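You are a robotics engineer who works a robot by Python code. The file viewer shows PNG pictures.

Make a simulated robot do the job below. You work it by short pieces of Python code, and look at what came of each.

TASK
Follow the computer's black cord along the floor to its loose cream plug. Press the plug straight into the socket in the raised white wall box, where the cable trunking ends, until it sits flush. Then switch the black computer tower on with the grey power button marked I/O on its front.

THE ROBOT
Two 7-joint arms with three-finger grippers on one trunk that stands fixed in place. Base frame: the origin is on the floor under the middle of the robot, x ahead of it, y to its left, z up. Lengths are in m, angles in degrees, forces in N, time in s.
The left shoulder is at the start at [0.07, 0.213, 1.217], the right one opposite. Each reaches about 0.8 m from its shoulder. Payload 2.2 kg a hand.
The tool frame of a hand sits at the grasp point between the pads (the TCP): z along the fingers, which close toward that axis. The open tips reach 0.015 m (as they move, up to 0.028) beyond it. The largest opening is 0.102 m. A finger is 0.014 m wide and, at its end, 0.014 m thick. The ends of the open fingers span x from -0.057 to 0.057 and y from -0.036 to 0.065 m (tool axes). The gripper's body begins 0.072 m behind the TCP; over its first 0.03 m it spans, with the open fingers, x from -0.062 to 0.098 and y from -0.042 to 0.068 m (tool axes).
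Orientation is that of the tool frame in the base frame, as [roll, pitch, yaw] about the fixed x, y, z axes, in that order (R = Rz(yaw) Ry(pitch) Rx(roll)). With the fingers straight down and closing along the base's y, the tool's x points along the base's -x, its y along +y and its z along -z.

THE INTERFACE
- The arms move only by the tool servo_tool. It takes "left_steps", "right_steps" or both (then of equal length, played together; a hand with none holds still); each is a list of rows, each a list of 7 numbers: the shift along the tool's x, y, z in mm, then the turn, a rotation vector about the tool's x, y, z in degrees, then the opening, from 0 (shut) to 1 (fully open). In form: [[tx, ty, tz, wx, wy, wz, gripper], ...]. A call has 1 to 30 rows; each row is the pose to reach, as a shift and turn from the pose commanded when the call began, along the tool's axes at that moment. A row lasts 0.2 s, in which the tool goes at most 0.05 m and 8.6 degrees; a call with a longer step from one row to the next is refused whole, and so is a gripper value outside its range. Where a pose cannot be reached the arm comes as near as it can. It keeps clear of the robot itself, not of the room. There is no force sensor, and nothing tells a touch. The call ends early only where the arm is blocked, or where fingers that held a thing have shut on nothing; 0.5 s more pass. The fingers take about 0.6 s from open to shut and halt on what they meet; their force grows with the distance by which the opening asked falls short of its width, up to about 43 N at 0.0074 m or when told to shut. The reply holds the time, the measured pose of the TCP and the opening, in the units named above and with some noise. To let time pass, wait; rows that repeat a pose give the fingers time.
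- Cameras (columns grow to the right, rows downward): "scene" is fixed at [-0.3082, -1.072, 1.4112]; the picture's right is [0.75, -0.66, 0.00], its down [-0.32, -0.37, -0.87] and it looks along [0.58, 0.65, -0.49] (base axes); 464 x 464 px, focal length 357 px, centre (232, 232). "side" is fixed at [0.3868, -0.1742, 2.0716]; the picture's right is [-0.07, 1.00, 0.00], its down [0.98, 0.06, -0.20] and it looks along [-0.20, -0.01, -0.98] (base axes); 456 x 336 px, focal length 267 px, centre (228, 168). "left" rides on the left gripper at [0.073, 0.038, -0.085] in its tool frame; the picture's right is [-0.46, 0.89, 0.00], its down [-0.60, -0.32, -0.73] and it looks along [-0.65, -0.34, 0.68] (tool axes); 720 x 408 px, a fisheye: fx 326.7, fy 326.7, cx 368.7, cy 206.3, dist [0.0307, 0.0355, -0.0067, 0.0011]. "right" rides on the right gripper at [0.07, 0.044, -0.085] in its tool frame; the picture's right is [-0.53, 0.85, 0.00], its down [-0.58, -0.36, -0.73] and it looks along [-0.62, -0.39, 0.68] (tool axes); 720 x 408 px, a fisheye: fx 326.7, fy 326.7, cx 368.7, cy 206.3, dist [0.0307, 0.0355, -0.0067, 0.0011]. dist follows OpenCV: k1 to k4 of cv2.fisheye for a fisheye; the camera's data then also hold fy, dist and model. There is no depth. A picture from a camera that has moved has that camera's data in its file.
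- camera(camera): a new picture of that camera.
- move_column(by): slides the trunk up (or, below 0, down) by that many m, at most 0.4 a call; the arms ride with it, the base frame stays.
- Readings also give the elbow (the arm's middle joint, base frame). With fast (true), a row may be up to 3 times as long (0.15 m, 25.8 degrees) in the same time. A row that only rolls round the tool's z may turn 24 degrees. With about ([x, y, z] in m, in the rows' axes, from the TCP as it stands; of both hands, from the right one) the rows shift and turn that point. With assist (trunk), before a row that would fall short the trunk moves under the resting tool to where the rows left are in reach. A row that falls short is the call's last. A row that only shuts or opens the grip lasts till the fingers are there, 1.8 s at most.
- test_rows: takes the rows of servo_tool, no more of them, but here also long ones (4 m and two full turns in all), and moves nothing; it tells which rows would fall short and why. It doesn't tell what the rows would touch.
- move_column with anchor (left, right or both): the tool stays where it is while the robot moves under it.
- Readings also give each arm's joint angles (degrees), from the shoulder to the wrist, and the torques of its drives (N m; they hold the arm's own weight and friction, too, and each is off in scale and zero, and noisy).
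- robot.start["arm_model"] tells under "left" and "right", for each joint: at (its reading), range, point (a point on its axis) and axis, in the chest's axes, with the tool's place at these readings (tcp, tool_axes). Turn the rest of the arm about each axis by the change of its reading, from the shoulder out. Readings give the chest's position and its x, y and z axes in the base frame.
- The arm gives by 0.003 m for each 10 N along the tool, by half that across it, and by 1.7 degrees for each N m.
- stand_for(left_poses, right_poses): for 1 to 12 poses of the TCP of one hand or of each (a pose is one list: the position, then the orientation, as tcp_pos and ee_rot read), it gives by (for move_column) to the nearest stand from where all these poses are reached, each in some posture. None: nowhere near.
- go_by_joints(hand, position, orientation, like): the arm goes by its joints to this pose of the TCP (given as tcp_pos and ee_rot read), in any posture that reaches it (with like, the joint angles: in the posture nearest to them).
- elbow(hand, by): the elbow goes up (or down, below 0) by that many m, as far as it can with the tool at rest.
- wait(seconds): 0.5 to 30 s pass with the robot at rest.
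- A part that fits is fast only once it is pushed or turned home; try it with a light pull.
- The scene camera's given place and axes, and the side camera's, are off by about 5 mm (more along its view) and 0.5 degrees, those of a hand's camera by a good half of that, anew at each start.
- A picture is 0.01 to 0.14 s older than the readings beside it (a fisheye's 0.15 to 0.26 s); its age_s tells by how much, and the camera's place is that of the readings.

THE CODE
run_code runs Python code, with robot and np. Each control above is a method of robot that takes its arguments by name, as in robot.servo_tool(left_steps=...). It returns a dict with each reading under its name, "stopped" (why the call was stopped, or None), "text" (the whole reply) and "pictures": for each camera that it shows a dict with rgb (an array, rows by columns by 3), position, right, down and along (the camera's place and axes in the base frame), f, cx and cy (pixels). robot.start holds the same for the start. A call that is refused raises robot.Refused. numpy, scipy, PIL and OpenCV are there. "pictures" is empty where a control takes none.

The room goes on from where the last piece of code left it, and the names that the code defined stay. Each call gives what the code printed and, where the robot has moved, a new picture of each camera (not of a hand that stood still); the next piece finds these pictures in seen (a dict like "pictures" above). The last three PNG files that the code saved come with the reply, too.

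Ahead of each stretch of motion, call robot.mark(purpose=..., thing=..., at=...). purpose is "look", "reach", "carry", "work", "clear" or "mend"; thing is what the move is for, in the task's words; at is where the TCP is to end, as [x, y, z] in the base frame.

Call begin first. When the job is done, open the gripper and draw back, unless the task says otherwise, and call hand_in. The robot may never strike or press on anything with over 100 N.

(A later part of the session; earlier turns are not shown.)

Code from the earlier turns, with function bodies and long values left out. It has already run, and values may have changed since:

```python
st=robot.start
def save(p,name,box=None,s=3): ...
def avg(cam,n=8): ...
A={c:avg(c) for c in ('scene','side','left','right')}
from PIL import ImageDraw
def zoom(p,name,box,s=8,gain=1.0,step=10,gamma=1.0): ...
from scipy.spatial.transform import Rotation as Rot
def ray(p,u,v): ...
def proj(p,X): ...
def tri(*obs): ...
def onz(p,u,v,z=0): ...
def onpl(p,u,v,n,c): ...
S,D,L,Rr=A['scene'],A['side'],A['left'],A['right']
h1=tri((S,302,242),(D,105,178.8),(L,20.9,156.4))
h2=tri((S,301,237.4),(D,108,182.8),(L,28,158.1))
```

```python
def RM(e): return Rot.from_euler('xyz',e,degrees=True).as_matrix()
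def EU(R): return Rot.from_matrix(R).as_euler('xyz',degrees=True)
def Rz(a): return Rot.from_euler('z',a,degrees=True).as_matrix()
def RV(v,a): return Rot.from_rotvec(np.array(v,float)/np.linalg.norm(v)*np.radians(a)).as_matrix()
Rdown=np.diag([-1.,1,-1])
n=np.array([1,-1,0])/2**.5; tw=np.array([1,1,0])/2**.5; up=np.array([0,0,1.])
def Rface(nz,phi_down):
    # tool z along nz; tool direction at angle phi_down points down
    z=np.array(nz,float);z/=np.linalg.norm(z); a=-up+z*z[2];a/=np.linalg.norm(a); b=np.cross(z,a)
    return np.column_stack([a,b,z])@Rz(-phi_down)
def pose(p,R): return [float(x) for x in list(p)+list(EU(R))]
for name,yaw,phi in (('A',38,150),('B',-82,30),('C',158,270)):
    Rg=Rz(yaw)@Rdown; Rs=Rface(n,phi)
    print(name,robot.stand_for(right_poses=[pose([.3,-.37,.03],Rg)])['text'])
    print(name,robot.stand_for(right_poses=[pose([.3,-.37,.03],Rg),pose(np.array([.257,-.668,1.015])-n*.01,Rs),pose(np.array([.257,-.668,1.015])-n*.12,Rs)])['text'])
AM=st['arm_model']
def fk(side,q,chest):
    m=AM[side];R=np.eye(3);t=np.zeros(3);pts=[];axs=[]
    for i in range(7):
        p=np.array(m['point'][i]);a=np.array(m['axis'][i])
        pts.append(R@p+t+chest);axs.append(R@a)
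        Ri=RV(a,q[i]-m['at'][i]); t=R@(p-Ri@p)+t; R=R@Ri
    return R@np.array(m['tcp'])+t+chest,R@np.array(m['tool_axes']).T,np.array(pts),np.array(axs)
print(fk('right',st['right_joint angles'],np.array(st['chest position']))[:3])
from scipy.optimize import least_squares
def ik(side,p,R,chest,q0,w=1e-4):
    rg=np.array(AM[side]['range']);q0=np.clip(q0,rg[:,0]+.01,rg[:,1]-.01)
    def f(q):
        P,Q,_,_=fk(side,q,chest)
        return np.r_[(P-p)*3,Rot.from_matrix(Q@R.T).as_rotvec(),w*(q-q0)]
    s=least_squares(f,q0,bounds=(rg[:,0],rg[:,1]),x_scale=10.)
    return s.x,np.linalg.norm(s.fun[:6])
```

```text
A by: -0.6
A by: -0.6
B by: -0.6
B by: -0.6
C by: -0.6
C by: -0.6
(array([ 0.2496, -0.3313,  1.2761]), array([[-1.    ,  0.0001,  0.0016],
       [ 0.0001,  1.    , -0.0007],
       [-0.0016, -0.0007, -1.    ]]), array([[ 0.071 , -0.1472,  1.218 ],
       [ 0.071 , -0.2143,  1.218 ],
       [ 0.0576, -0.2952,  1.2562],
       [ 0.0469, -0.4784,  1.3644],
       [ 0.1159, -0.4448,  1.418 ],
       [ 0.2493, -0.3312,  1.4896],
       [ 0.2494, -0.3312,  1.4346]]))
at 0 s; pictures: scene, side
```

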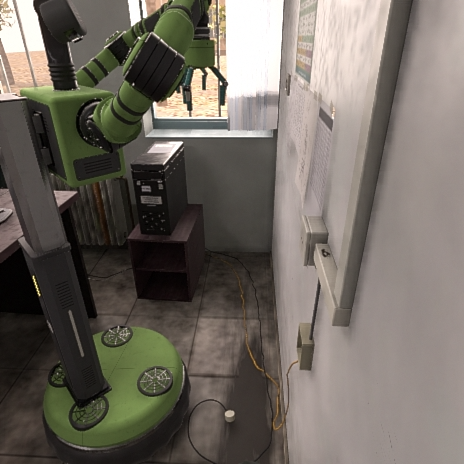

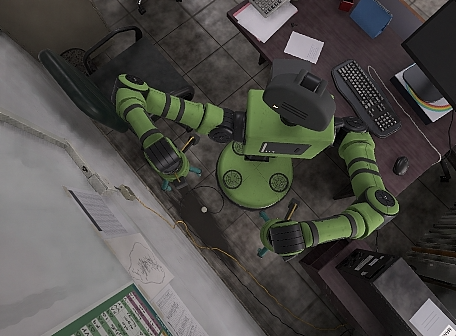

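```python
from scipy.spatial.transform import Slerp
SOCK=np.array([.257,-.668,1.015])
def sim(side,q,chest,poses,show=True):
    out=[]
    for p,R in poses:
        q,e=ik(side,p,R,chest,q); out.append((q,e))
    return out
def lin(p0,R0,p1,R1,N):
    rv=Rot.from_matrix(R1@R0.T).as_rotvec()
    return [(np.array(p0)+(np.array(p1)-p0)*s,Rot.from_rotvec(rv*s).as_matrix()@R0) for s in np.arange(1,N+1)/N]
ch=np.array([0,0,.618])
for name,yaw,phi in (('A',38,150),('B',-82,30),('C',-202,270)):
    q=np.array(st['right_joint angles']);p0=np.array([.249,-.33,.675]);pg=np.array([.3,-.37,.03])
    path=[(p0+(pg-p0)*s,Rz(yaw*s)@Rdown) for s in np.arange(1,16)/15]
    path+=lin(pg,Rz(yaw)@Rdown,SOCK-n*.12,Rface(n,phi),25)+lin(SOCK-n*.12,Rface(n,phi),SOCK-n*.015,Rface(n,phi),5)
    o=sim('right',q,ch,path)
    print(name)
    for i in range(4,len(o),5): print(i,o[i][0].round(0),round(o[i][1],4),fk('right',o[i][0],ch)[2][3].round(2),path[i][0].round(2))
```

```text
A
4 [ -51.   81.   69.  143.  -80.  105. -147.] 0.0 [ 0.06 -0.52  0.6 ] [ 0.27 -0.34  0.46]
9 [ -66.   92.   28.  129. -115.   61. -158.] 0.0 [ 0.1  -0.51  0.61] [ 0.28 -0.36  0.25]
14 [ -66.  104.    0.  113. -127.   23. -162.] 0.4338 [ 0.15 -0.51  0.62] [ 0.3  -0.37  0.03]
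19 [ -58.  123.   -6.  130. -144.   48. -136.] 0.0 [ 0.22 -0.47  0.68] [ 0.27 -0.41  0.23]
24 [ -10.  147.  -36.  144. -128.   41. -162.] 0.1486 [ 0.14 -0.39  0.85] [ 0.25 -0.46  0.42]
29 [  13.  147.  -47.  144. -147.   56. -172.] 0.4093 [ 0.03 -0.4   0.86] [ 0.22 -0.5   0.62]
34 [  23.  147.  -45.  144. -164.   74. -172.] 0.7043 [-0.01 -0.39  0.85] [ 0.2  -0.54  0.82]
39 [   7.  147.  -57.    2. -164.  -79. -172.] 0.3757 [ 0.06 -0.4   0.86] [ 0.17 -0.58  1.01]
44 [  -3.  146.  -56.    2. -164.  -70. -172.] 0.2289 [ 0.1  -0.4   0.85] [ 0.25 -0.66  1.01]
B
4 [  37.  109.  -31.  143.  -74.   83. -112.] 0.0 [ 0.04 -0.5   0.7 ] [ 0.27 -0.34  0.46]
9 [  18.   89.  -54.  129. -116.   64.  -79.] 0.0 [ 0.1  -0.51  0.59] [ 0.28 -0.36  0.25]
14 [  11.   57.  -60.   85. -129.   49.  -67.] 0.0 [ 0.12 -0.45  0.44] [ 0.3  -0.37  0.03]
19 [  11.   88.  -56.  130. -141.   71.  -50.] 0.0 [ 0.09 -0.51  0.59] [ 0.27 -0.41  0.23]
24 [  44.  113.  -60.  144. -124.   83.  -75.] 0.1486 [ 0.02 -0.5   0.69] [ 0.25 -0.46  0.42]
29 [  92.  119.  -46.  144. -107.  109. -122.] 0.1109 [-0.06 -0.49  0.63] [ 0.22 -0.5   0.62]
34 [  84.  116.  -12.  128. -110.  108. -155.] 0.0 [-0.05 -0.49  0.66] [ 0.2  -0.54  0.82]
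39 [  58.  147.   -9.   98.  -92.   58. -172.] 0.1195 [-0.13 -0.38  0.78] [ 0.17 -0.58  1.01]
44 [  43.  147.  -19.   86.  -91.   40. -172.] 0.1105 [-0.08 -0.39  0.82] [ 0.25 -0.66  1.01]
C
4 [ 32. 112. -28. 143. -73.  79. -73.] 0.0 [ 0.04 -0.5   0.72] [ 0.27 -0.34  0.46]
9 [  14.   89.  -50.  129. -116.   64.    1.] 0.0 [ 0.09 -0.51  0.59] [ 0.28 -0.36  0.25]
14 [   5.   55.  -50.   85. -131.   52.   50.] 0.0 [ 0.11 -0.45  0.43] [ 0.3  -0.37  0.03]
19 [   2.   87.  -46.  130. -141.   72.   70.] 0.0 [ 0.09 -0.51  0.58] [ 0.27 -0.41  0.23]
24 [  32.  116.  -51.  144. -123.   77.   49.] 0.1487 [ 0.03 -0.49  0.72] [ 0.25 -0.46  0.42]
29 [  66.  138.  -36.  144. -101.   84.    4.] 0.1111 [-0.12 -0.43  0.73] [ 0.22 -0.5   0.62]
34 [ 72. 145. -20. 128. -96.  77. -28.] 0.0 [-0.15 -0.4   0.72] [ 0.2  -0.54  0.82]
39 [ 57. 141.  -1.  88. -89.  66. -67.] 0.0 [-0.11 -0.41  0.77] [ 0.17 -0.58  1.01]
44 [ 43. 134.  -1.  75. -93.  56. -70.] 0.0 [-0.05 -0.43  0.79] [ 0.25 -0.66  1.01]
at 0 s; pictures: none, as the robot has not moved
```

```python
for dz in (0,-.2,-.25,-.3,-.35,-.4):
    print(dz,proj(Rr,SOCK-up*dz),proj(L,SOCK-up*dz))
def rows_for(p0,R0,path,g):
    rows=[]
    for i,(p,R) in enumerate(path):
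        gi=g[i] if hasattr(g,'__len__') else g
        rows.append([float(x) for x in list(R0.T@(np.array(p)-p0)*1000)+list(Rot.from_matrix(R0.T@R).as_rotvec(degrees=True))+[gi]])
    return rows
p0=np.array([.249,-.33,.675]);pg=np.array([.3,-.37,.03])
for name,yaw,phi in (('A',38,150),('B',-82,30),('C',-202,270)):
    path=[(p0+(pg-p0)*s,Rz(yaw*s)@Rdown) for s in np.arange(1,5)/4]
    Rg=Rz(yaw)@Rdown;Rs=Rface(n,phi)
    path+=lin(pg,Rg,np.array([.3,-.42,.5]),Rg,2)+lin(np.array([.3,-.42,.5]),Rg,SOCK-n*.08,Rs,8)+lin(SOCK-n*.08,Rs,SOCK-n*.01,Rs,2)
    print(name,robot.test_rows(right_steps=rows_for(p0,Rdown,path,1))['text'])
```

```text
0 [179.3676 159.5456] [ 26.2694 156.3145]
-0.2 [117.0876 275.467 ] [-46.2489 243.4902]
-0.25 [ 99.3489 315.4546] [-65.6121 270.8044]
-0.3 [ 81.5368 360.0941] [-85.0428 300.4125]
-0.35 [ 64.2747 408.997 ] [-104.2593  332.2514]
-0.4 [ 48.2375 461.4089] [-122.9592  366.1847]
A right hand would fall short: row 5, 6, 7, 8, 9, 10, 11, 12, 13, 14, 15, 16 (row 5: joint 3, 7 at its end (1 is at the shoulder); short by 0.071 m and 0.0 degrees; another posture of the arm reaches the last pose; with assist the robot looks for a place from which the rows are in reach)
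B right hand would fall short: row 14, 15, 16 (row 14: joint 2, 7 at its end (1 is at the shoulder); short by 0.047 m and 10.0 degrees; another posture of the arm reaches the last pose; with assist the robot looks for a place from which the rows are in reach)
C right hand would fall short: row 4, 5, 6, 7, 8, 9, 10, 11, 12 (row 4: joint 3, 7 at its end (1 is at the shoulder); short by 0.049 m and 95.0 degrees; another posture of the arm reaches the last pose; with assist the robot looks for a place from which the rows are in reach)
at 0 s; pictures: scene, side
```

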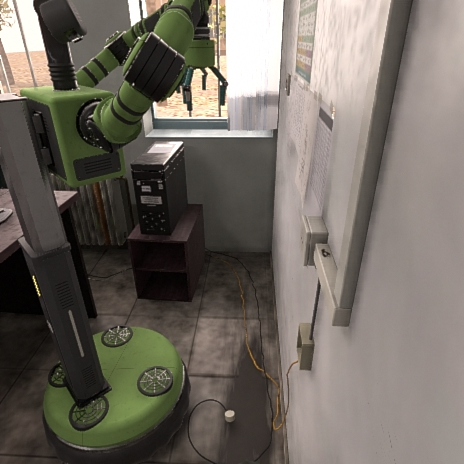

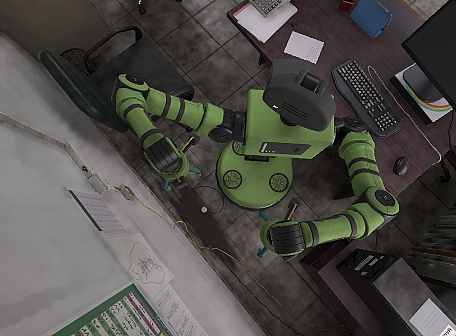

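```python
robot.mark(purpose='reach',thing='cream plug',at=[.30,-.37,.035])
r=robot.move_column(by=-.27);print(r['text'])
B={c:avg(c) for c in ('scene','side','left','right')};rB=r
r=robot.move_column(by=-.33);print(r['text'])
C={c:avg(c) for c in ('scene','side','left','right')};rC=r
zoom(B['right'],'a.png',(30,280,160,390),s=8)
```

```text
t: 3.8
left_tcp_pos: [0.4109, -0.0462, 1.0035]
left_ee_rot: [-180.0, -0.1, -179.8]
left_width: 0.1
left_joint angles: [121.4, 2.3, -79.3, 70.7, 117.3, -109.9, 76.4]
left_joint torques: [12.21, 2.29, 6.12, -1.65, -0.02, 0.2, -0.04]
left_elbow: [0.3269, 0.1947, 1.109]
right_tcp_pos: [0.2492, -0.3312, 1.0063]
right_ee_rot: [-179.9, 0.1, 179.9]
right_width: 0.0998
right_joint angles: [19.3, 116.8, 25.6, 118.5, -41.8, 112.3, -139.8]
right_joint torques: [2.81, 8.33, 4.34, -3.77, -0.04, -0.04, 0.0]
right_elbow: [0.0426, -0.4765, 1.0947]
trunk travel left (down, up): [-0.485, 0.455]
chest position: [-0.0005, 0.0007, 0.9467]
chest axes: [[1.0, 0.0, -0.0002], [0.0, 1.0, 0.0001], [0.0002, -0.0001, 1.0]]
t: 8.3
left_tcp_pos: [0.4115, -0.0466, 0.6736]
left_ee_rot: [-180.0, -0.1, -179.8]
left_width: 0.1
left_joint angles: [121.3, 2.3, -79.2, 70.7, 117.3, -109.9, 76.5]
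left_joint torques: [12.36, 2.45, 6.3, -1.75, 0.01, 0.12, -0.04]
left_elbow: [0.3244, 0.1957, 0.7788]
right_tcp_pos: [0.2499, -0.3305, 0.6769]
right_ee_rot: [-179.9, 0.1, 179.9]
right_width: 0.0998
right_joint angles: [19.4, 116.8, 25.5, 118.6, -41.8, 112.2, -139.8]
right_joint torques: [3.31, 8.13, 4.21, -3.76, -0.11, -0.15, 0.01]
right_elbow: [0.0473, -0.4764, 0.766]
trunk travel left (down, up): [-0.155, 0.785]
chest position: [0.0001, -0.0003, 0.6173]
chest axes: [[1.0, 0.0, 0.0], [0.0, 1.0, 0.0], [0.0, 0.0, 1.0]]
at 8 s; pictures: scene, right, left, side, a.png
```

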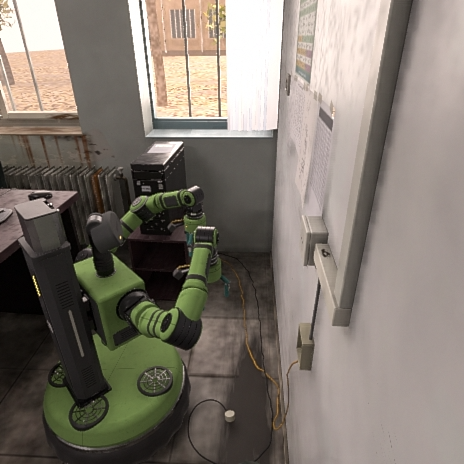

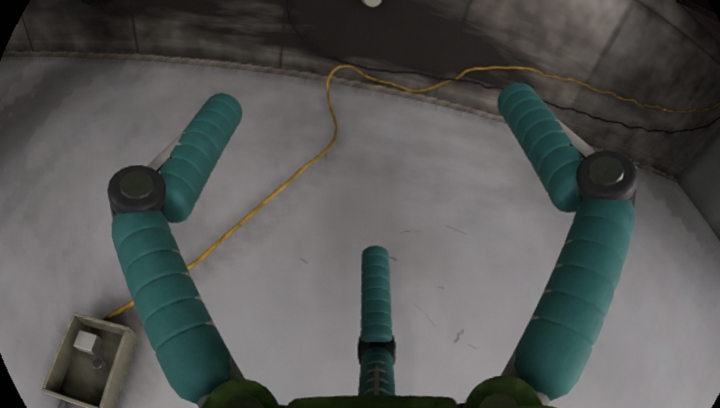

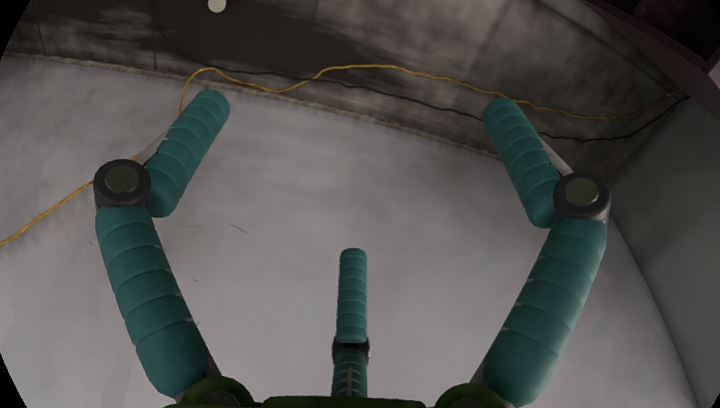

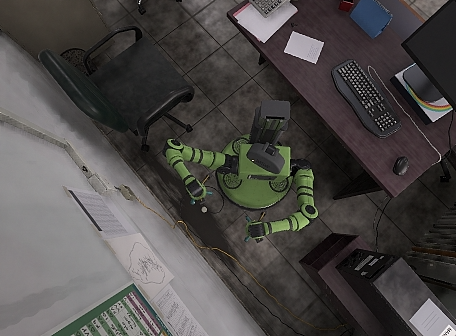

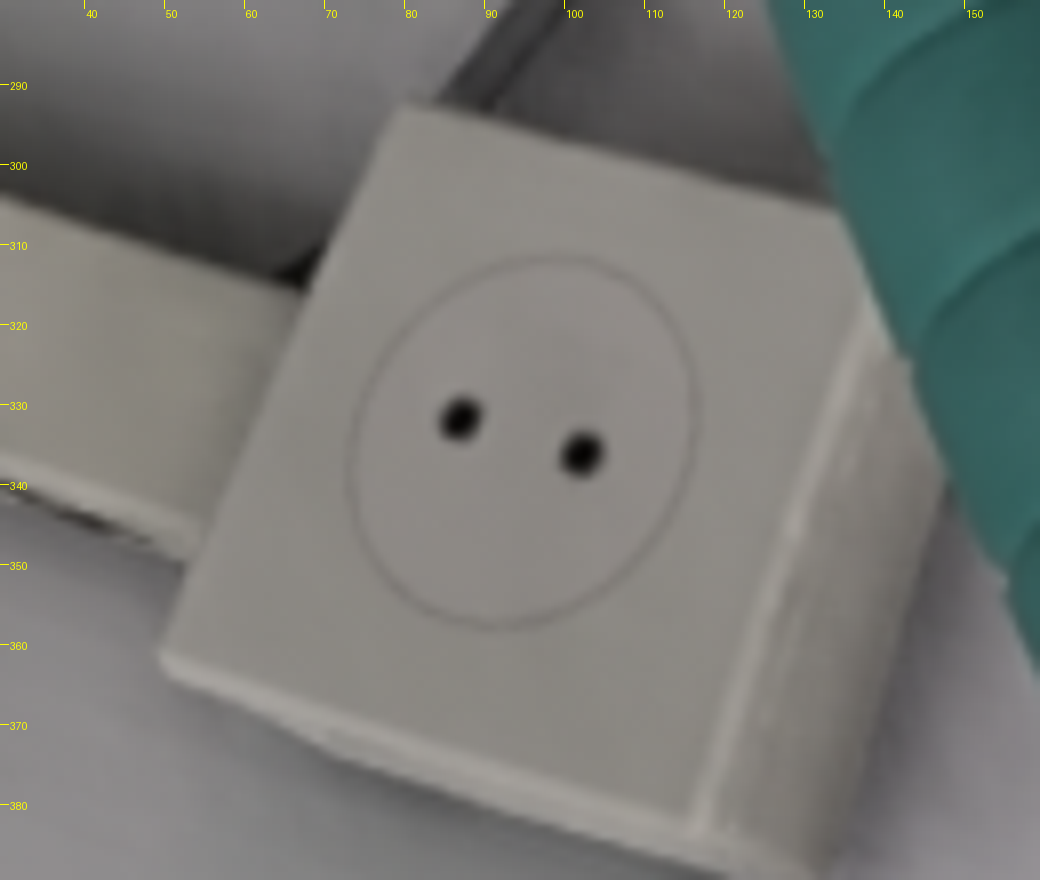

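```python
h1=tri((S,302,242),(B['right'],87,331.8),(L,20.9,156.4));h2=tri((S,301,237.4),(B['right'],102.2,336.3),(L,28,158.1))
print(h1,h2,np.linalg.norm(h1[0]-h2[0]))
zoom(C['left'],'a.png',(195,0,245,30),s=20,gamma=.7)
zoom(C['right'],'b.png',(350,0,400,30),s=20,gamma=.7)
p0=np.array(rC['right_tcp_pos']);pg=np.array([.3,-.37,.03])
def swivels(side,p,R,ch,N=60):
    rg=np.array(AM[side]['range']);out=[];rs=np.random.RandomState(0)
    for _ in range(N):
        q,e=ik(side,p,R,ch,rg[:,0]+(rg[:,1]-rg[:,0])*rs.rand(7),w=1e-5)
        if e<2e-3: out.append((np.minimum(q-rg[:,0],rg[:,1]-q).min(),q,fk(side,q,ch)[2][3]))
    return sorted(out,key=lambda o:o[1][2])
for m,q,e in swivels('right',SOCK-n*.03,Rface(n,30),ch): print(round(m),q.round(0),e.round(2))
```

```text
(array([ 0.2495, -0.6751,  1.0157]), [0.0037, 0.0032, 0.0028]) (array([ 0.2631, -0.6611,  1.0159]), [0.0036, 0.0032, 0.0029]) 0.01952201278296251
7 [163.  72. -70.  78.  39. -95. -28.] [ 0.1  -0.49  0.74]
0 [ 43. 147. -17.  78. 105. -44. -11.] [-0.08 -0.38  0.82]
0 [ 43. 147. -17.  78. 105. -44. -11.] [-0.08 -0.38  0.82]
0 [ 43. 147. -17.  78. -75.  44. 169.] [-0.08 -0.38  0.82]
0 [ 43. 147. -17.  78. -75.  44. 169.] [-0.08 -0.38  0.82]
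0 [ 43. 147. -17.  78. -75.  44. 169.] [-0.08 -0.38  0.82]
0 [ 43. 147. -17.  78. -75.  44. 169.] [-0.08 -0.38  0.82]
0 [ 43. 147. -17.  78. -75.  44. 169.] [-0.08 -0.38  0.82]
0 [ 43. 147. -17.  78. -75.  44. 169.] [-0.08 -0.38  0.82]
10 [ 130.   45.    2.   78.   -8. -105.  -61.] [ 0.21 -0.43  0.78]
17 [ 46. 130.   5.  78.  82. -63. -10.] [-0.05 -0.44  0.77]
11 [ 130.   42.    6.   78.  -13. -104.  -65.] [ 0.22 -0.42  0.78]
0 [131.  40.   9.  78. 164. 104. 113.] [ 0.23 -0.41  0.79]
12 [ 131.   38.   10.   78.  -18. -103.  -69.] [ 0.23 -0.4   0.79]
6 [132.  36.  13.  78. 158. 102. 109.] [ 0.23 -0.39  0.8 ]
15 [ 133.   31.   19.   78.  -29. -100.  -76.] [ 0.24 -0.38  0.81]
26 [ 42. 121.  20.  78.  71. -73. -12.] [-0.02 -0.47  0.76]
28 [ 41. 119.  23.  78.  69. -74. -13.] [-0.01 -0.47  0.75]
30 [ 39. 117.  27.  78.  67. -76. -14.] [-0.01 -0.47  0.75]
24 [140.  19.  34.  78. 133.  91.  93.] [ 0.23 -0.33  0.85]
9 [  29.  112.   45.   78. -121.   83.  163.] [ 0.02 -0.49  0.74]
32 [ 29. 112.  46.  78.  59. -83. -17.] [ 0.02 -0.49  0.74]
22 [148.  10.  47.  78. -61. -81. -95.] [ 0.21 -0.29  0.88]
19 [151.   8.  52.  78. 114.  77.  83.] [ 0.2  -0.28  0.88]
19 [151.   7.  53.  78. 114.  77.  83.] [ 0.2  -0.27  0.89]
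30 [ 24. 110.  53.  78.  56. -85. -19.] [ 0.03 -0.49  0.74]
17 [153.   6.  56.  78. -69. -74. -98.] [ 0.19 -0.27  0.89]
17 [153.   6.  56.  78. -70. -74. -98.] [ 0.19 -0.27  0.89]
15 [155.   5.  58.  78. 108.  72.  81.] [ 0.18 -0.26  0.89]
14 [156.   4.  59.  78. 108.  71.  81.] [ 0.18 -0.26  0.9 ]
27 [ 14. 108.  68.  78.  51. -88. -21.] [ 0.05 -0.49  0.74]
26 [  9. 108.  74.  78.  49. -89. -22.] [ 0.06 -0.49  0.74]
0 [ 170.   -1.   79.   78.  -90.  -55. -102.] [ 0.12 -0.24  0.92]
0 [170.  -1.  79.  78.  89.  55.  78.] [ 0.12 -0.24  0.92]
0 [170.  -1.  79.  78.  89.  55.  78.] [ 0.12 -0.24  0.92]
0 [170.  -1.  79.  78.  89.  55.  78.] [ 0.12 -0.24  0.92]
0 [170.  -1.  79.  78.  89.  55.  78.] [ 0.12 -0.24  0.92]
0 [ 170.   -1.   79.   78.  -91.  -55. -102.] [ 0.12 -0.24  0.92]
22 [ -5. 107.  94.  78.  44. -93. -25.] [ 0.08 -0.49  0.74]
22 [ -6. 107.  95.  78.  44. -93. -26.] [ 0.08 -0.49  0.74]
21 [-11. 108. 102.  78.  41. -94. -27.] [ 0.09 -0.49  0.74]
20 [-16. 108. 110.  78.  39. -95. -28.] [ 0.09 -0.49  0.74]
at 8 s; pictures: a.png, b.png
```

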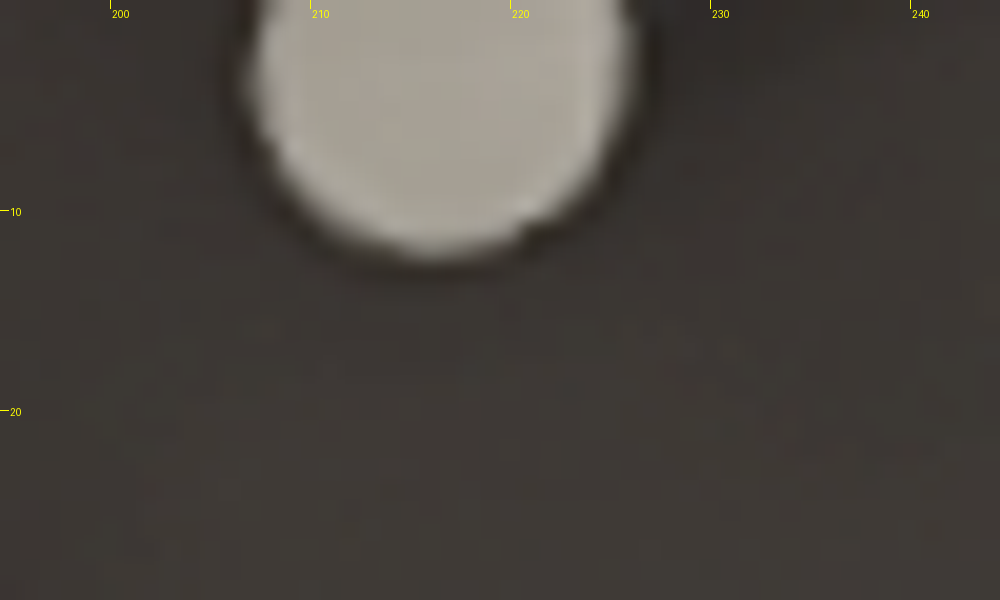

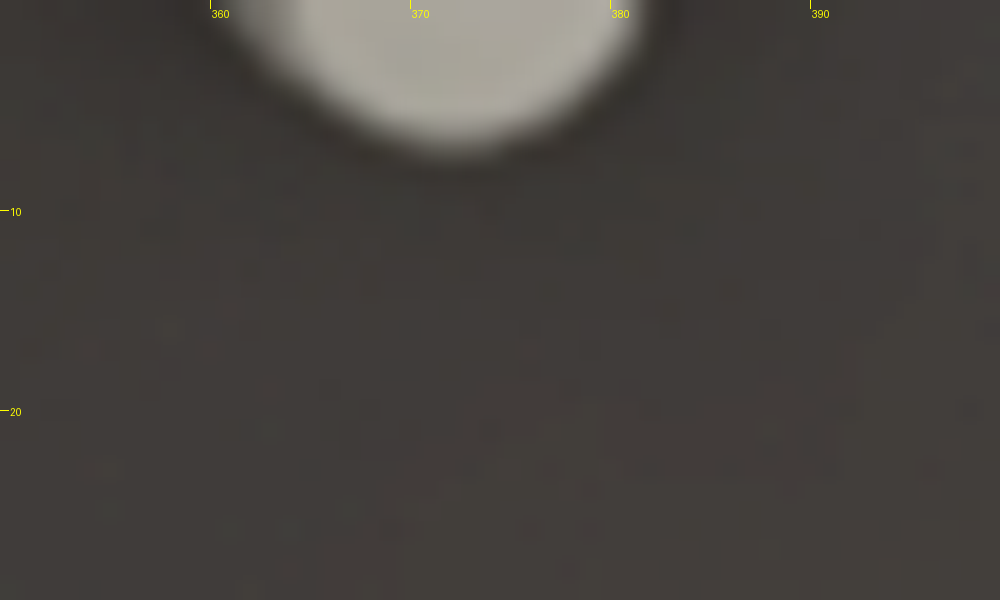

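```python
print(tri((C['left'],216.6,3.1),(C['right'],372.6,-2.3)),onz(C['right'],372.6,-2.3,.05),onz(C['left'],216.6,3.1,.05))
for uv in [(225.3,409.3),(223,405.8),(220,402.6),(215,399.8),(210,399)]: print(onz(S,*uv,.0),onz(S,*uv,-.03))
for uv in [(203.7,209),(207.5,210.7),(210,212),(214,213),(218,212)]: print(onz(D,*uv,.02))
SOCK=np.array([.2563,-.6681,1.0158])
pg=np.array([.30,-.365,.05]);yaw=-200
Rg=Rz(yaw)@Rdown;Rs=Rface(n,270)
path=[(p0+(pg-p0)*s,Rz(yaw*s)@Rdown) for s in np.arange(1,11)/10]
pm=np.array([.31,-.42,.5])
path+=lin(pg,Rg,pm,Rg,3)+lin(pm,Rg,SOCK-n*.1,Rs,10)+lin(SOCK-n*.1,Rs,SOCK-n*.02,Rs,2)
print(robot.test_rows(right_steps=rows_for(p0,Rdown,path,1))['text'])
```

```text
(array([ 0.2993, -0.3533,  0.0554]), [0.0003, 0.0003]) [ 0.3005 -0.354   0.05  ] [ 0.2987 -0.3558  0.05  ]
[ 0.3092 -0.3327  0.    ] [ 0.3223 -0.317  -0.03  ]
[ 0.3124 -0.3136  0.    ] [ 0.3256 -0.2975 -0.03  ]
[ 0.3125 -0.2933  0.    ] [ 0.3257 -0.2768 -0.03  ]
[ 0.3047 -0.2683  0.    ] [ 0.3177 -0.2513 -0.03  ]
[ 0.2907 -0.2507  0.    ] [ 0.3034 -0.2333 -0.03  ]
[ 0.3107 -0.3606  0.02  ]
[ 0.3215 -0.3308  0.02  ]
[ 0.33   -0.3111  0.02  ]
[ 0.3355 -0.2802  0.02  ]
[ 0.326  -0.2505  0.02  ]
right hand would fall short: row 10, 11, 12, 13, 14, 15, 16, 17, 18, 19 (row 10: joint 3, 7 at its end (1 is at the shoulder); short by 0.017 m and 94.0 degrees; another posture of the arm reaches the last pose; with assist the robot looks for a place from which the rows are in reach)
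at 8 s; pictures: scene, side
```

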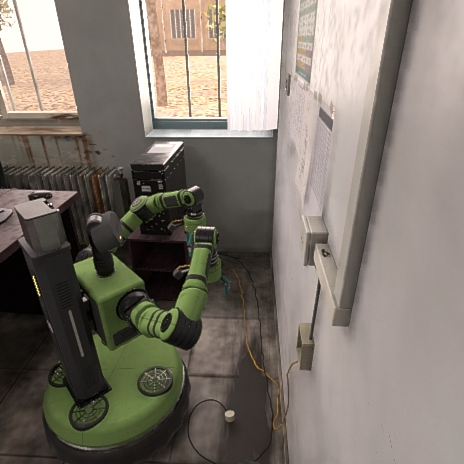

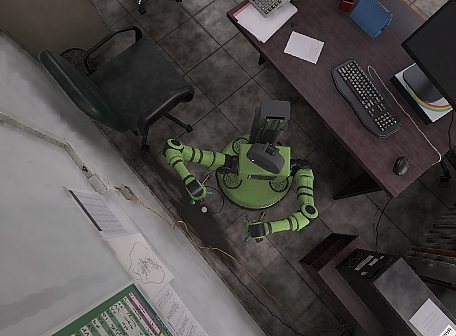

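```python
def rows_for(p0,R0,path,g):
    rows=[];prev=np.zeros(3)
    for i,(p,R) in enumerate(path):
        gi=g[i] if hasattr(g,'__len__') else g
        v=Rot.from_matrix(R0.T@R).as_rotvec(degrees=True);a=np.linalg.norm(v)
        if a>1e-6:
            v2=v*(a-360)/a
            if np.linalg.norm(v2-prev)<np.linalg.norm(v-prev): v=v2
        prev=v
        rows.append([float(x) for x in list(R0.T@(np.array(p)-p0)*1000)+list(v)+[gi]])
    return rows
print(robot.test_rows(right_steps=rows_for(p0,Rdown,path,1))['text'])
# base outline
for uv in [(216,175),(222,192),(240,206),(255,209),(292,175)]: print(np.linalg.norm(onz(D,*uv,.1)[:2]),onz(D,*uv,.1))
```

```text
every row is in reach
0.2879448554630304 [ 0.0565 -0.2823  0.1   ]
0.2914773006951843 [ 0.1808 -0.2286  0.1   ]
0.2889379106576467 [ 0.2746 -0.09    0.1   ]
0.2898135237134933 [0.2891 0.0206 0.1   ]
0.28637834589666783 [0.0192 0.2857 0.1   ]
at 8 s; pictures: scene, side
```

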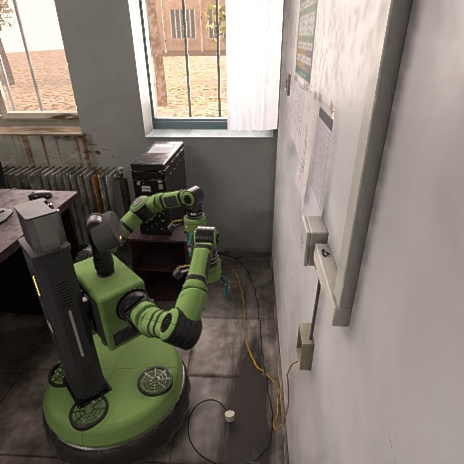

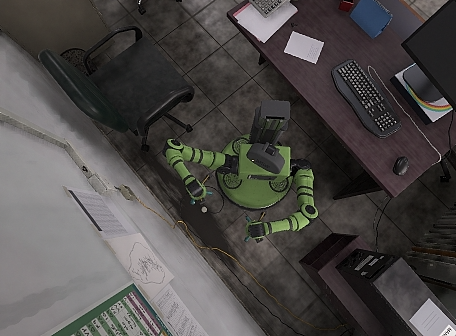

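```python
CMD={s:(np.array(rC[s+'_tcp_pos']),RM(rC[s+'_ee_rot'])) for s in('left','right')}
def prof(N,ramp=2):
    v=np.minimum(1,np.minimum(np.arange(1,N+1),np.arange(N,0,-1))/(ramp+.0)); return np.cumsum(v)/v.sum()
def show(r,side):
    print('t',r['t'],'stopped',r['stopped'],{k[len(side)+1:]:v for k,v in r.items() if k.startswith(side)},r['chest position'])
def go(side,path,g,**kw):
    global last
    p0,R0=CMD[side]; rows=rows_for(p0,R0,path,g)
    r=robot.servo_tool(**{side+'_steps':rows},**kw); last=r
    CMD[side]=(np.array(path[-1][0]),path[-1][1]); show(r,side)
    print(' err mm',(np.array(r[side+'_tcp_pos'])-CMD[side][0])*1000,'deg',Rot.from_matrix(RM(r[side+'_ee_rot'])@CMD[side][1].T).as_rotvec(degrees=True))
    if r['stopped']: print(r['text'])
    return r
p0=CMD['right'][0];p1=np.array([.299,-.353,.19])
path=[(p0+(p1-p0)*np.array([min(1,2*s),min(1,2*s),s]),Rz(-150*s)@Rdown) for s in prof(19)]
r=go('right',path,1)
E={c:avg(c) for c in ('scene','left','right')};rE=r
uv=proj(E['right'],[.299,-.353,.045]).astype(int);print(uv)
zoom(E['right'],'a.png',(uv[0]-80,max(0,uv[1]-60),uv[0]+80,uv[1]+60),s=8,gamma=.7)
```

```text
t 12.7 stopped None {'tcp_pos': [0.2968, -0.3514, 0.1886], 'ee_rot': [179.9, 0.1, 30.2], 'width': 0.0998, 'joint angles': [-4.9, 73.1, -31.0, 119.7, -124.6, 69.9, 10.0], 'joint torques': [4.34, 10.28, 5.32, 2.82, -0.14, -0.05, 0.06], 'elbow': [0.0867, -0.4953, 0.5149], "joints allow a turn about the tool's z of": [210.0, -180.0]} [0.0001, -0.0003, 0.6168]
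 err mm [-2.2  1.6 -1.4] deg [-0.1367  0.0364  0.2001]
[370  48]
at 13 s; pictures: scene, right, side, a.png
```

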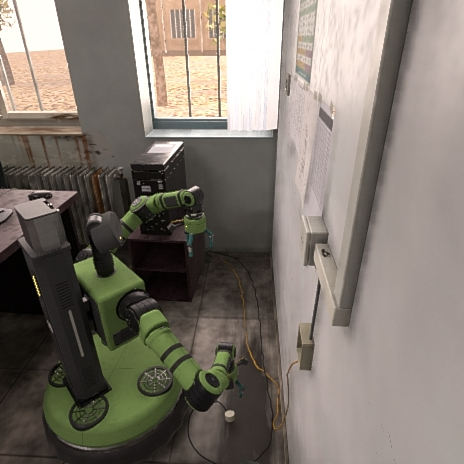

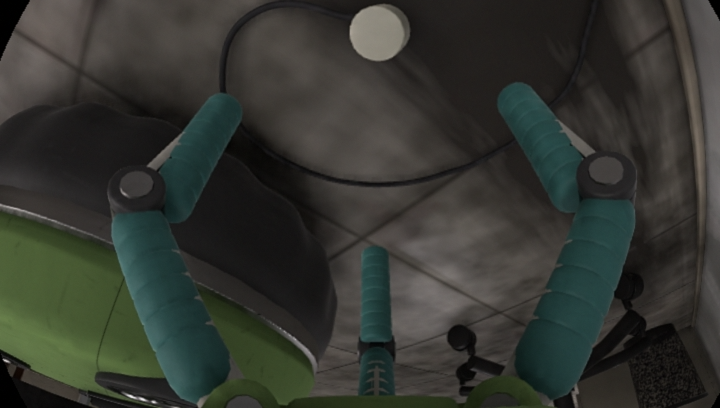

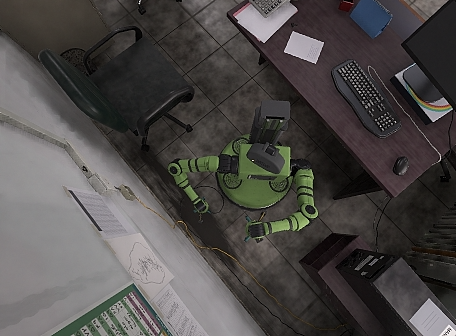

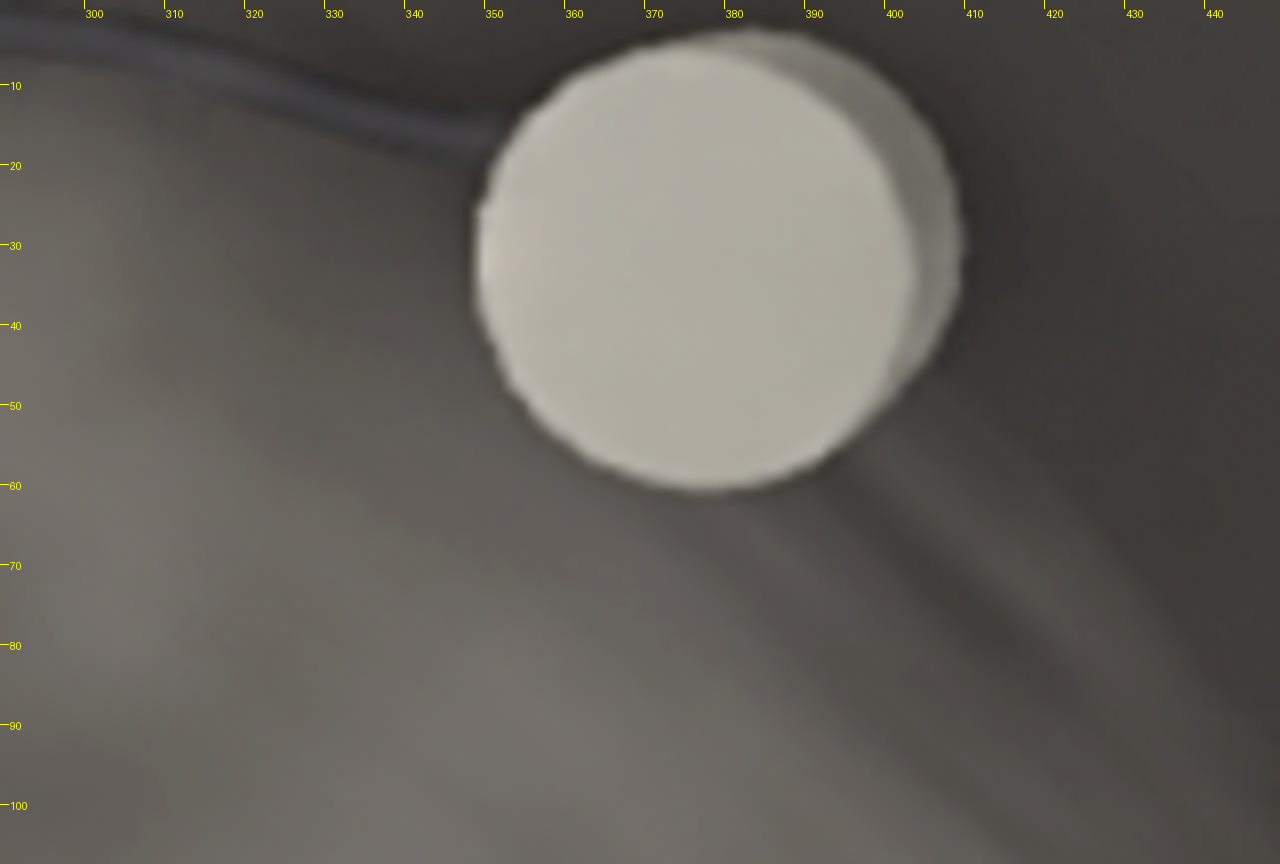

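```python
from scipy.ndimage import map_coordinates, gaussian_filter
def gray(p): return p['rgb'].astype(float).mean(2)
def basis(a):
    a=a/np.linalg.norm(a);e1=np.cross(a,[0,1,0.]) if abs(a[1])<.9 else np.cross(a,[1.,0,0]);e1/=np.linalg.norm(e1);return e1,np.cross(a,e1)
def circ(T,a,r,N=72):
    e1,e2=basis(a);t=np.arange(N)*2*np.pi/N;return T+r*(np.outer(np.cos(t),e1)+np.outer(np.sin(t),e2))
def radial_edges(p,c,angs,r0,r1,sig=.6):
    g=gaussian_filter(gray(p),sig);out=[]
    for i,a in enumerate(np.radians(angs)):
        a0=r0[i] if hasattr(r0,'__len__') else r0; a1=r1[i] if hasattr(r1,'__len__') else r1
        rr=np.arange(a0,a1,.1);v=map_coordinates(g,[c[1]+rr*np.sin(a),c[0]+rr*np.cos(a)],order=3,mode='nearest')
        k=np.argmin(np.gradient(v));out.append([c[0]+rr[k]*np.cos(a),c[1]+rr[k]*np.sin(a)])
    return np.array(out)
pe=E['right']
topE=radial_edges(pe,(376.5,33),np.r_[np.arange(55,255,5),np.arange(290,385,5)],24,30)
botE=radial_edges(pe,(383,29),np.arange(285,375,5),23.5,30)
pl=E['left']
topL=radial_edges(pl,(216.6,3.1),np.arange(0,181,10),6,12)
def cres(p,pts,T,a,r):
    out=[]
    for u,v in pts:
        o,d=ray(p,u,v);s=(T-o)@a/(d@a);out.append((np.linalg.norm(o+s*d-T)-r)/s*p['f'])
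    return np.array(out)
def ax(x,y): a=np.array([x,y,1.]);return a/np.linalg.norm(a)
def f(x):
    T=x[:3];a=ax(x[3],x[4]);r,Lb=x[5:7]
    return np.r_[cres(pe,topE,T,a,r),cres(pe,botE,T-a*Lb,a,r),cres(pl,topL,T,a,r)*.3,(Lb-Lb0)*1000]
for Lb0 in (.024,.028,.032):
    s=least_squares(f,[.305,-.353,.05,.1,.2,.019,.03],x_scale=[.001]*3+[.05]*2+[.001]*2);x=s.x
    print(x,np.std(s.fun),'tilt',np.degrees(np.arctan(np.hypot(x[3],x[4]))),'az',np.degrees(np.arctan2(x[4],x[3])))
def overlay(p,name,box,curves,s=8,**kw):
    im=zoom(p,None,box,s=s,**kw);d=ImageDraw.Draw(im)
    for c,col in curves:
        c=np.atleast_2d(c);uv=proj(p,c) if c.shape[1]==3 else c
        for u,v in uv:
            X=(u-box[0]+.5)*s;Y=(v-box[1]+.5)*s;d.ellipse([X-1.5,Y-1.5,X+1.5,Y+1.5],fill=col)
    im.save(name)
T=x[:3];a=ax(x[3],x[4])
overlay(pe,'a.png',(320,0,430,80),[(topE,'red'),(botE,'red'),(circ(T,a,x[5]),'blue'),(circ(T-a*x[6],a,x[5]),'cyan')],s=10,gamma=.7)
overlay(S,'b.png',(210,395,250,435),[(circ(T,a,x[5]),'blue'),(circ(T-a*x[6],a,x[5]),'cyan')],s=20,gamma=.7)
for uv in [(351,16.5),(340,15.5),(330,13),(320,10),(300,4.5)]: print(onz(pe,*uv,.003),onz(pe,*uv,.02))
```

```text
[ 0.306  -0.3569  0.0334  0.1447  0.3033  0.0205  0.024 ] 0.5215614601030554 tilt 18.574221630646957 az 64.50082893654114
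[ 0.306  -0.357   0.0332  0.1595  0.2756  0.0204  0.0279] 0.5292726830002671 tilt 17.664196836217 az 59.949649356252
[ 0.3061 -0.357   0.0334  0.1709  0.2537  0.0203  0.0318] 0.5411029304845414 tilt 17.007215749577234 az 56.0377613827834
[ 0.3123 -0.3381  0.003 ] [ 0.3166 -0.3392  0.02  ]
[ 0.3137 -0.3295  0.003 ] [ 0.3179 -0.331   0.02  ]
[ 0.3164 -0.3217  0.003 ] [ 0.3204 -0.3238  0.02  ]
[ 0.3195 -0.314   0.003 ] [ 0.3233 -0.3166  0.02  ]
[ 0.3256 -0.2987  0.003 ] [ 0.329  -0.3022  0.02  ]
at 13 s; pictures: a.png, b.png
```

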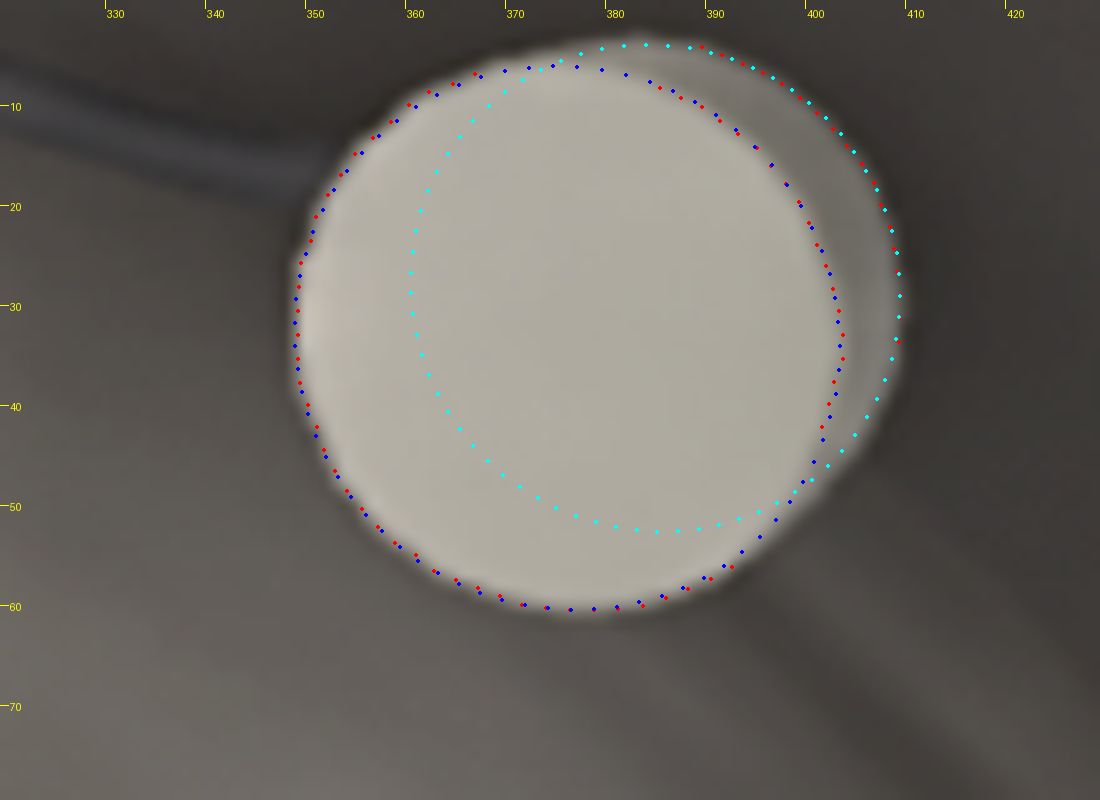

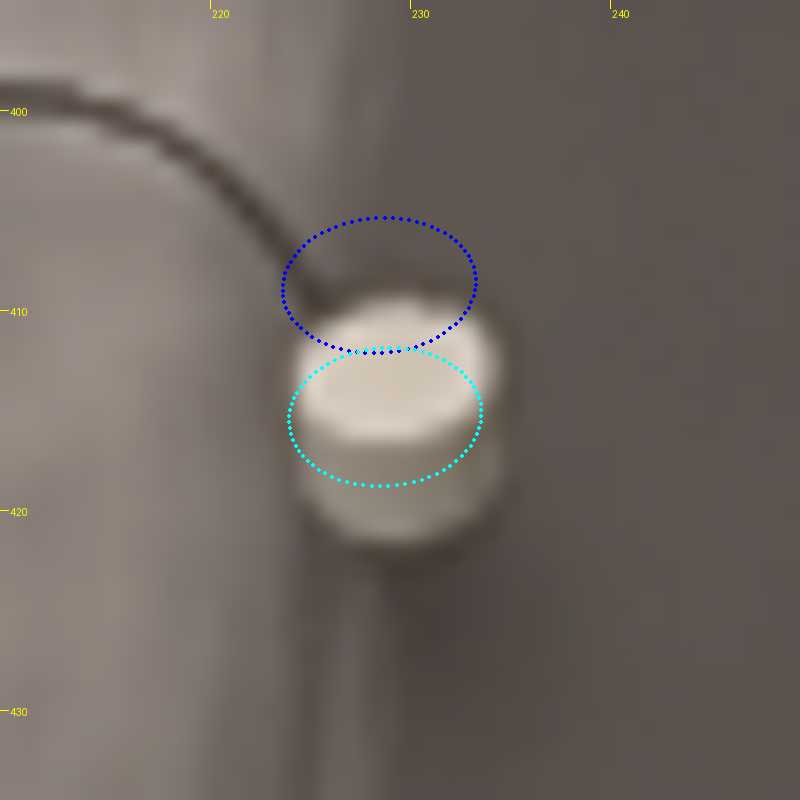

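```python
def Rgrip(a,az):
    z=-a;c=np.array([np.cos(np.radians(az)),np.sin(np.radians(az)),0]);y=-(c-z*(c@z));y/=np.linalg.norm(y);return np.column_stack([np.cross(y,z),y,z])
def axis(t,az): t,az=np.radians([t,az]);return np.array([np.sin(t)*np.cos(az),np.sin(t)*np.sin(az),np.cos(t)])
def line(side,p1,R1,vs=.04,vr=8,ramp=2,minN=1):
    p0,R0=CMD[side];rv=Rot.from_matrix(R1@R0.T).as_rotvec();p1=np.array(p1)
    N=minN
    while True:
        s=prof(N,ramp);m=np.diff(np.r_[0,s]).max()
        if m*np.linalg.norm(p1-p0)<=vs and m*np.degrees(np.linalg.norm(rv))<=vr: break
        N+=1
    return [(p0+(p1-p0)*k,Rot.from_rotvec(rv*k).as_matrix()@R0) for k in s]
a=axis(19,66);T=np.array([.306,-.356,.04])
path=line('right',T+a*.055,Rgrip(a,66))
r=go('right',path,np.linspace(1,.7,len(path)+1)[1:])
F={c:avg(c) for c in ('scene','left','right')};rF=r
zoom(F['right'],'a.png',(280,20,470,170),s=7,gamma=.7)
```

```text
t 15.1 stopped None {'tcp_pos': [0.31, -0.339, 0.091], 'ee_rot': [161.0, 0.1, -23.9], 'width': 0.0692, 'joint angles': [3.6, 42.1, -36.4, 97.4, -153.7, 91.6, 57.7], 'joint torques': [6.71, 6.14, 4.48, 3.44, -0.21, 0.42, 0.04], 'elbow': [0.1097, -0.4025, 0.383], "joints allow a turn about the tool's z of": [120.0, -260.0]} [0.0001, -0.0003, 0.6168]
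 err mm [-3.2831  0.6418 -1.0035] deg [0.0406 0.0914 0.1   ]
at 15 s; pictures: scene, right, side, a.png
```

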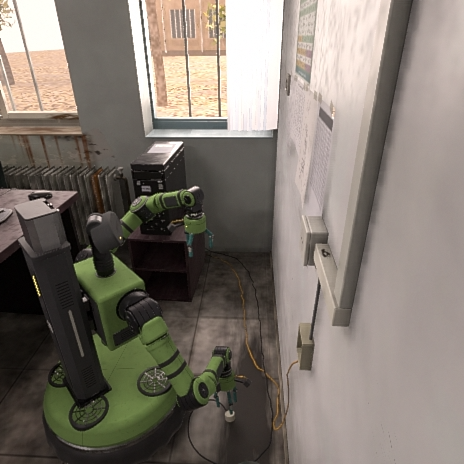

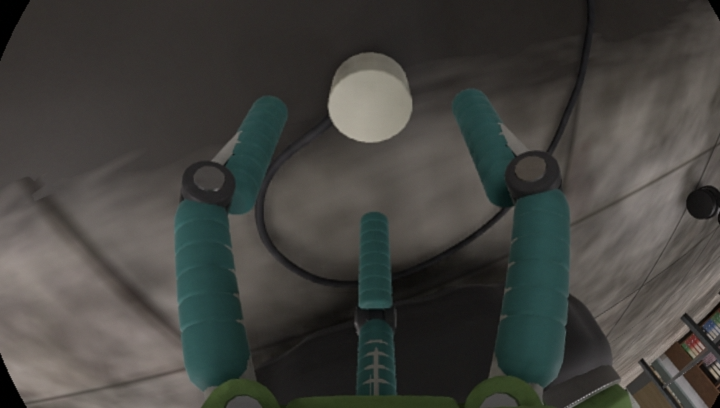

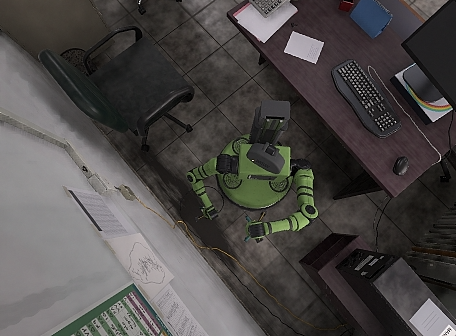

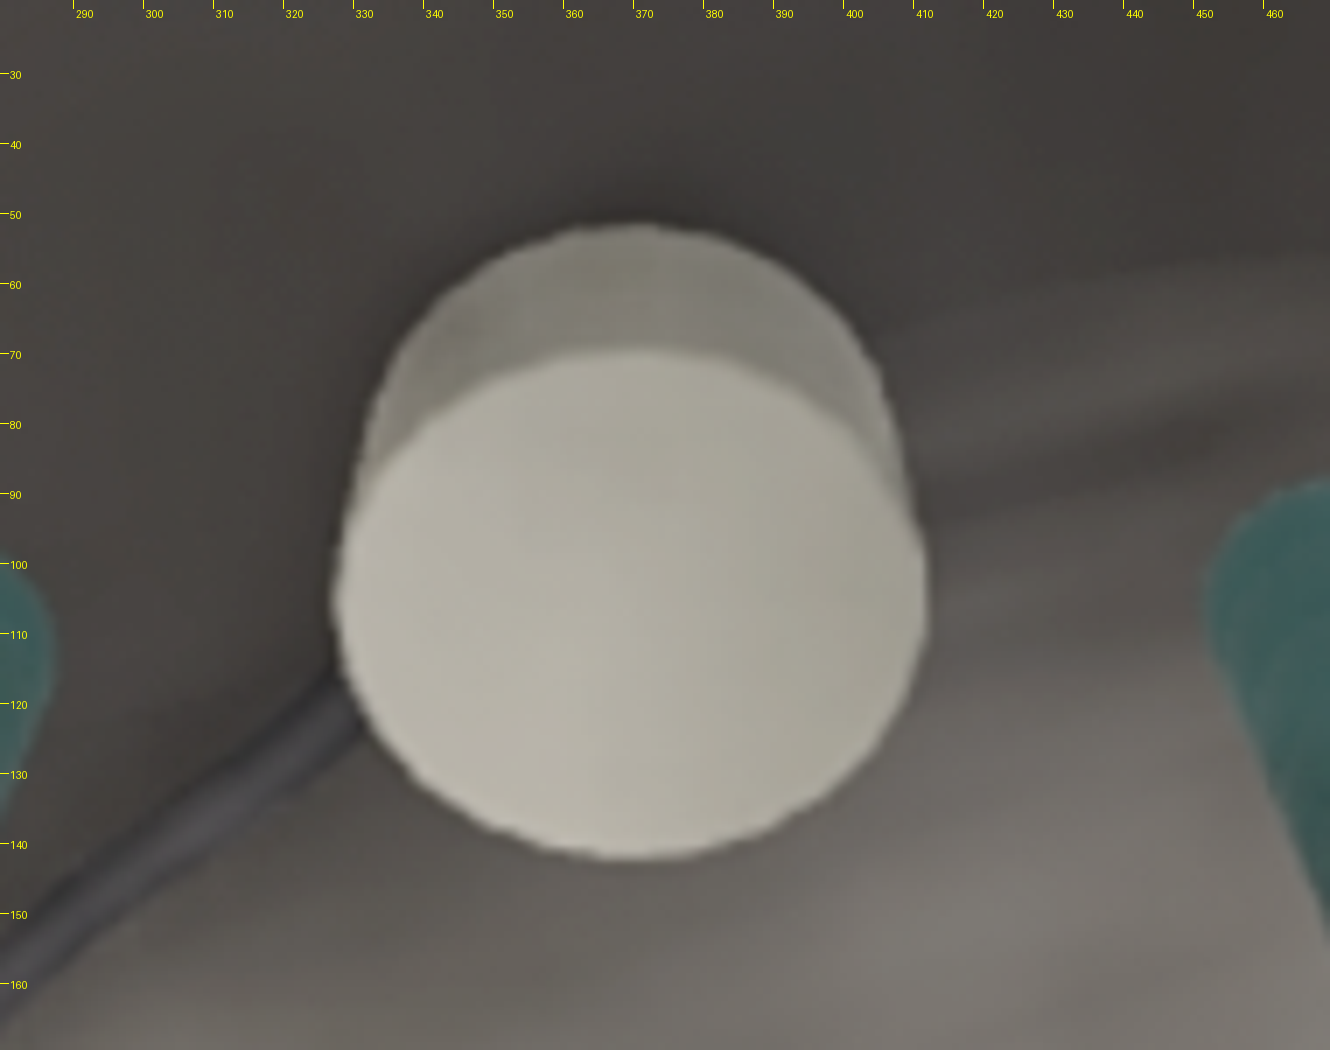

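```python
pf=F['right']
def ell(a,b,angs): t=np.radians(angs);return 1/np.sqrt((np.cos(t)/a)**2+(np.sin(t)/b)**2)
an=np.r_[np.arange(0,181,5),np.arange(210,331,5)];rr=ell(42.5,36.5,an)
topF=radial_edges(pf,(369.7,105.8),an,rr-3,rr+3)
an=np.arange(200,341,5);rr=ell(37,33,an)
botF=radial_edges(pf,(369.5,84.3),an,rr-3,rr+3)
def f(x):
    T=x[:3];a=ax(x[3],x[4]);r,Lb=x[5:7]
    return np.r_[cres(pe,topE,T,a,r),cres(pe,botE,T-a*Lb,a,r),cres(pf,topF,T+x[7:10],a,r),cres(pf,botF,T+x[7:10]-a*Lb,a,r),x[7:10]*1000]
s=least_squares(f,[.305,-.353,.04,.1,.2,.019,.025,0,0,0],x_scale=[.001]*3+[.05]*2+[.001]*5);x=s.x
print(x,np.std(s.fun),'tilt',np.degrees(np.arctan(np.hypot(x[3],x[4]))),'az',np.degrees(np.arctan2(x[4],x[3])))
def meas(side,n=10):
    rs=[robot.camera(camera=side) for _ in range(n)]
    return rs
rs=meas('right',3);print(rs[0].keys());print(rs[0]['text'])
for r_ in rs: print(r_['pictures']['right']['position'],r_['pictures']['right']['along'])
for r_ in (rE,rF):
    p=r_['pictures']['right'];R=RM(r_['right_ee_rot']);print(R.T@(p['position']-r_['right_tcp_pos']),R.T@p['right'],R.T@p['down'],R.T@p['along'])
zoom(pf,'a.png',(160,70,580,340),s=3.4,gamma=.7,step=20)
zoom(F['scene'],'b.png',(195,360,265,430),s=14,gamma=.7)
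```

```text
[ 0.31   -0.3568  0.0462  0.1366  0.3194  0.0194  0.0214 -0.0022 -0.0007  0.0004] 0.4515848070188454 tilt 19.156340847212192 az 66.84925968151293
dict_keys(['stopped', 'text', 'taken', 'pictures'])
taken
[ 0.3691 -0.3791  0.185 ] [-0.5069  0.3864 -0.7705]
[ 0.3691 -0.3791  0.185 ] [-0.5069  0.3864 -0.7705]
[ 0.3691 -0.3791  0.185 ] [-0.5069  0.3864 -0.7705]
Traceback (most recent call last):
  File "code16", line 19, in <module>
    p=r_['pictures']['right'];R=RM(r_['right_ee_rot']);print(R.T@(p['position']-r_['right_tcp_pos']),R.T@p['right'],R.T@p['down'],R.T@p['along'])
      ~~~~~~~~~~~~~~^^^^^^^^^
KeyError: 'right'
at 15 s; pictures: none, as the robot has not moved
```

```python
def intool(p,r_,side='right'):
    R=RM(r_[side+'_ee_rot']);q=dict(p);q['position']=R.T@(p['position']-np.array(r_[side+'_tcp_pos']))
    for k in('right','down','along'): q[k]=R.T@p[k]
    return q
qs=[intool(p['right'],r_) for p,r_ in((A,st),(B,rB),(C,rC),(E,rE),(F,rF))]
for q in qs: print(q['position'],q['right'],q['down'],q['along'])
zoom(pf,'a.png',(160,70,580,340),s=3.4,gamma=.7,step=20)
zoom(F['scene'],'b.png',(195,360,265,430),s=14,gamma=.7)
zoom(A['scene'],'c.png',(165,30,245,125),s=11,gamma=.8)
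```

```text
[ 0.0707  0.0436 -0.0861] [-0.5321  0.8466  0.0004] [-0.5781 -0.3632 -0.7308] [-0.6185 -0.389   0.6828]
[ 0.0703  0.0445 -0.0859] [-0.5332  0.846  -0.0006] [-0.5784 -0.3652 -0.7296] [-0.6175 -0.3885  0.684 ]
[ 0.0702  0.0442 -0.0857] [-0.5331  0.846   0.0007] [-0.579  -0.3644 -0.7294] [-0.6169 -0.3891  0.6842]
[ 0.0701  0.0444 -0.0838] [-0.5367  0.8439  0.0003] [-0.5755 -0.3658 -0.7314] [-0.6171 -0.3927  0.6819]
[ 0.0701  0.0427 -0.0849] [-0.5335  0.8458  0.0009] [-0.5767 -0.3629 -0.7319] [-0.6186 -0.391   0.6814]
at 15 s; pictures: a.png, b.png, c.png
```

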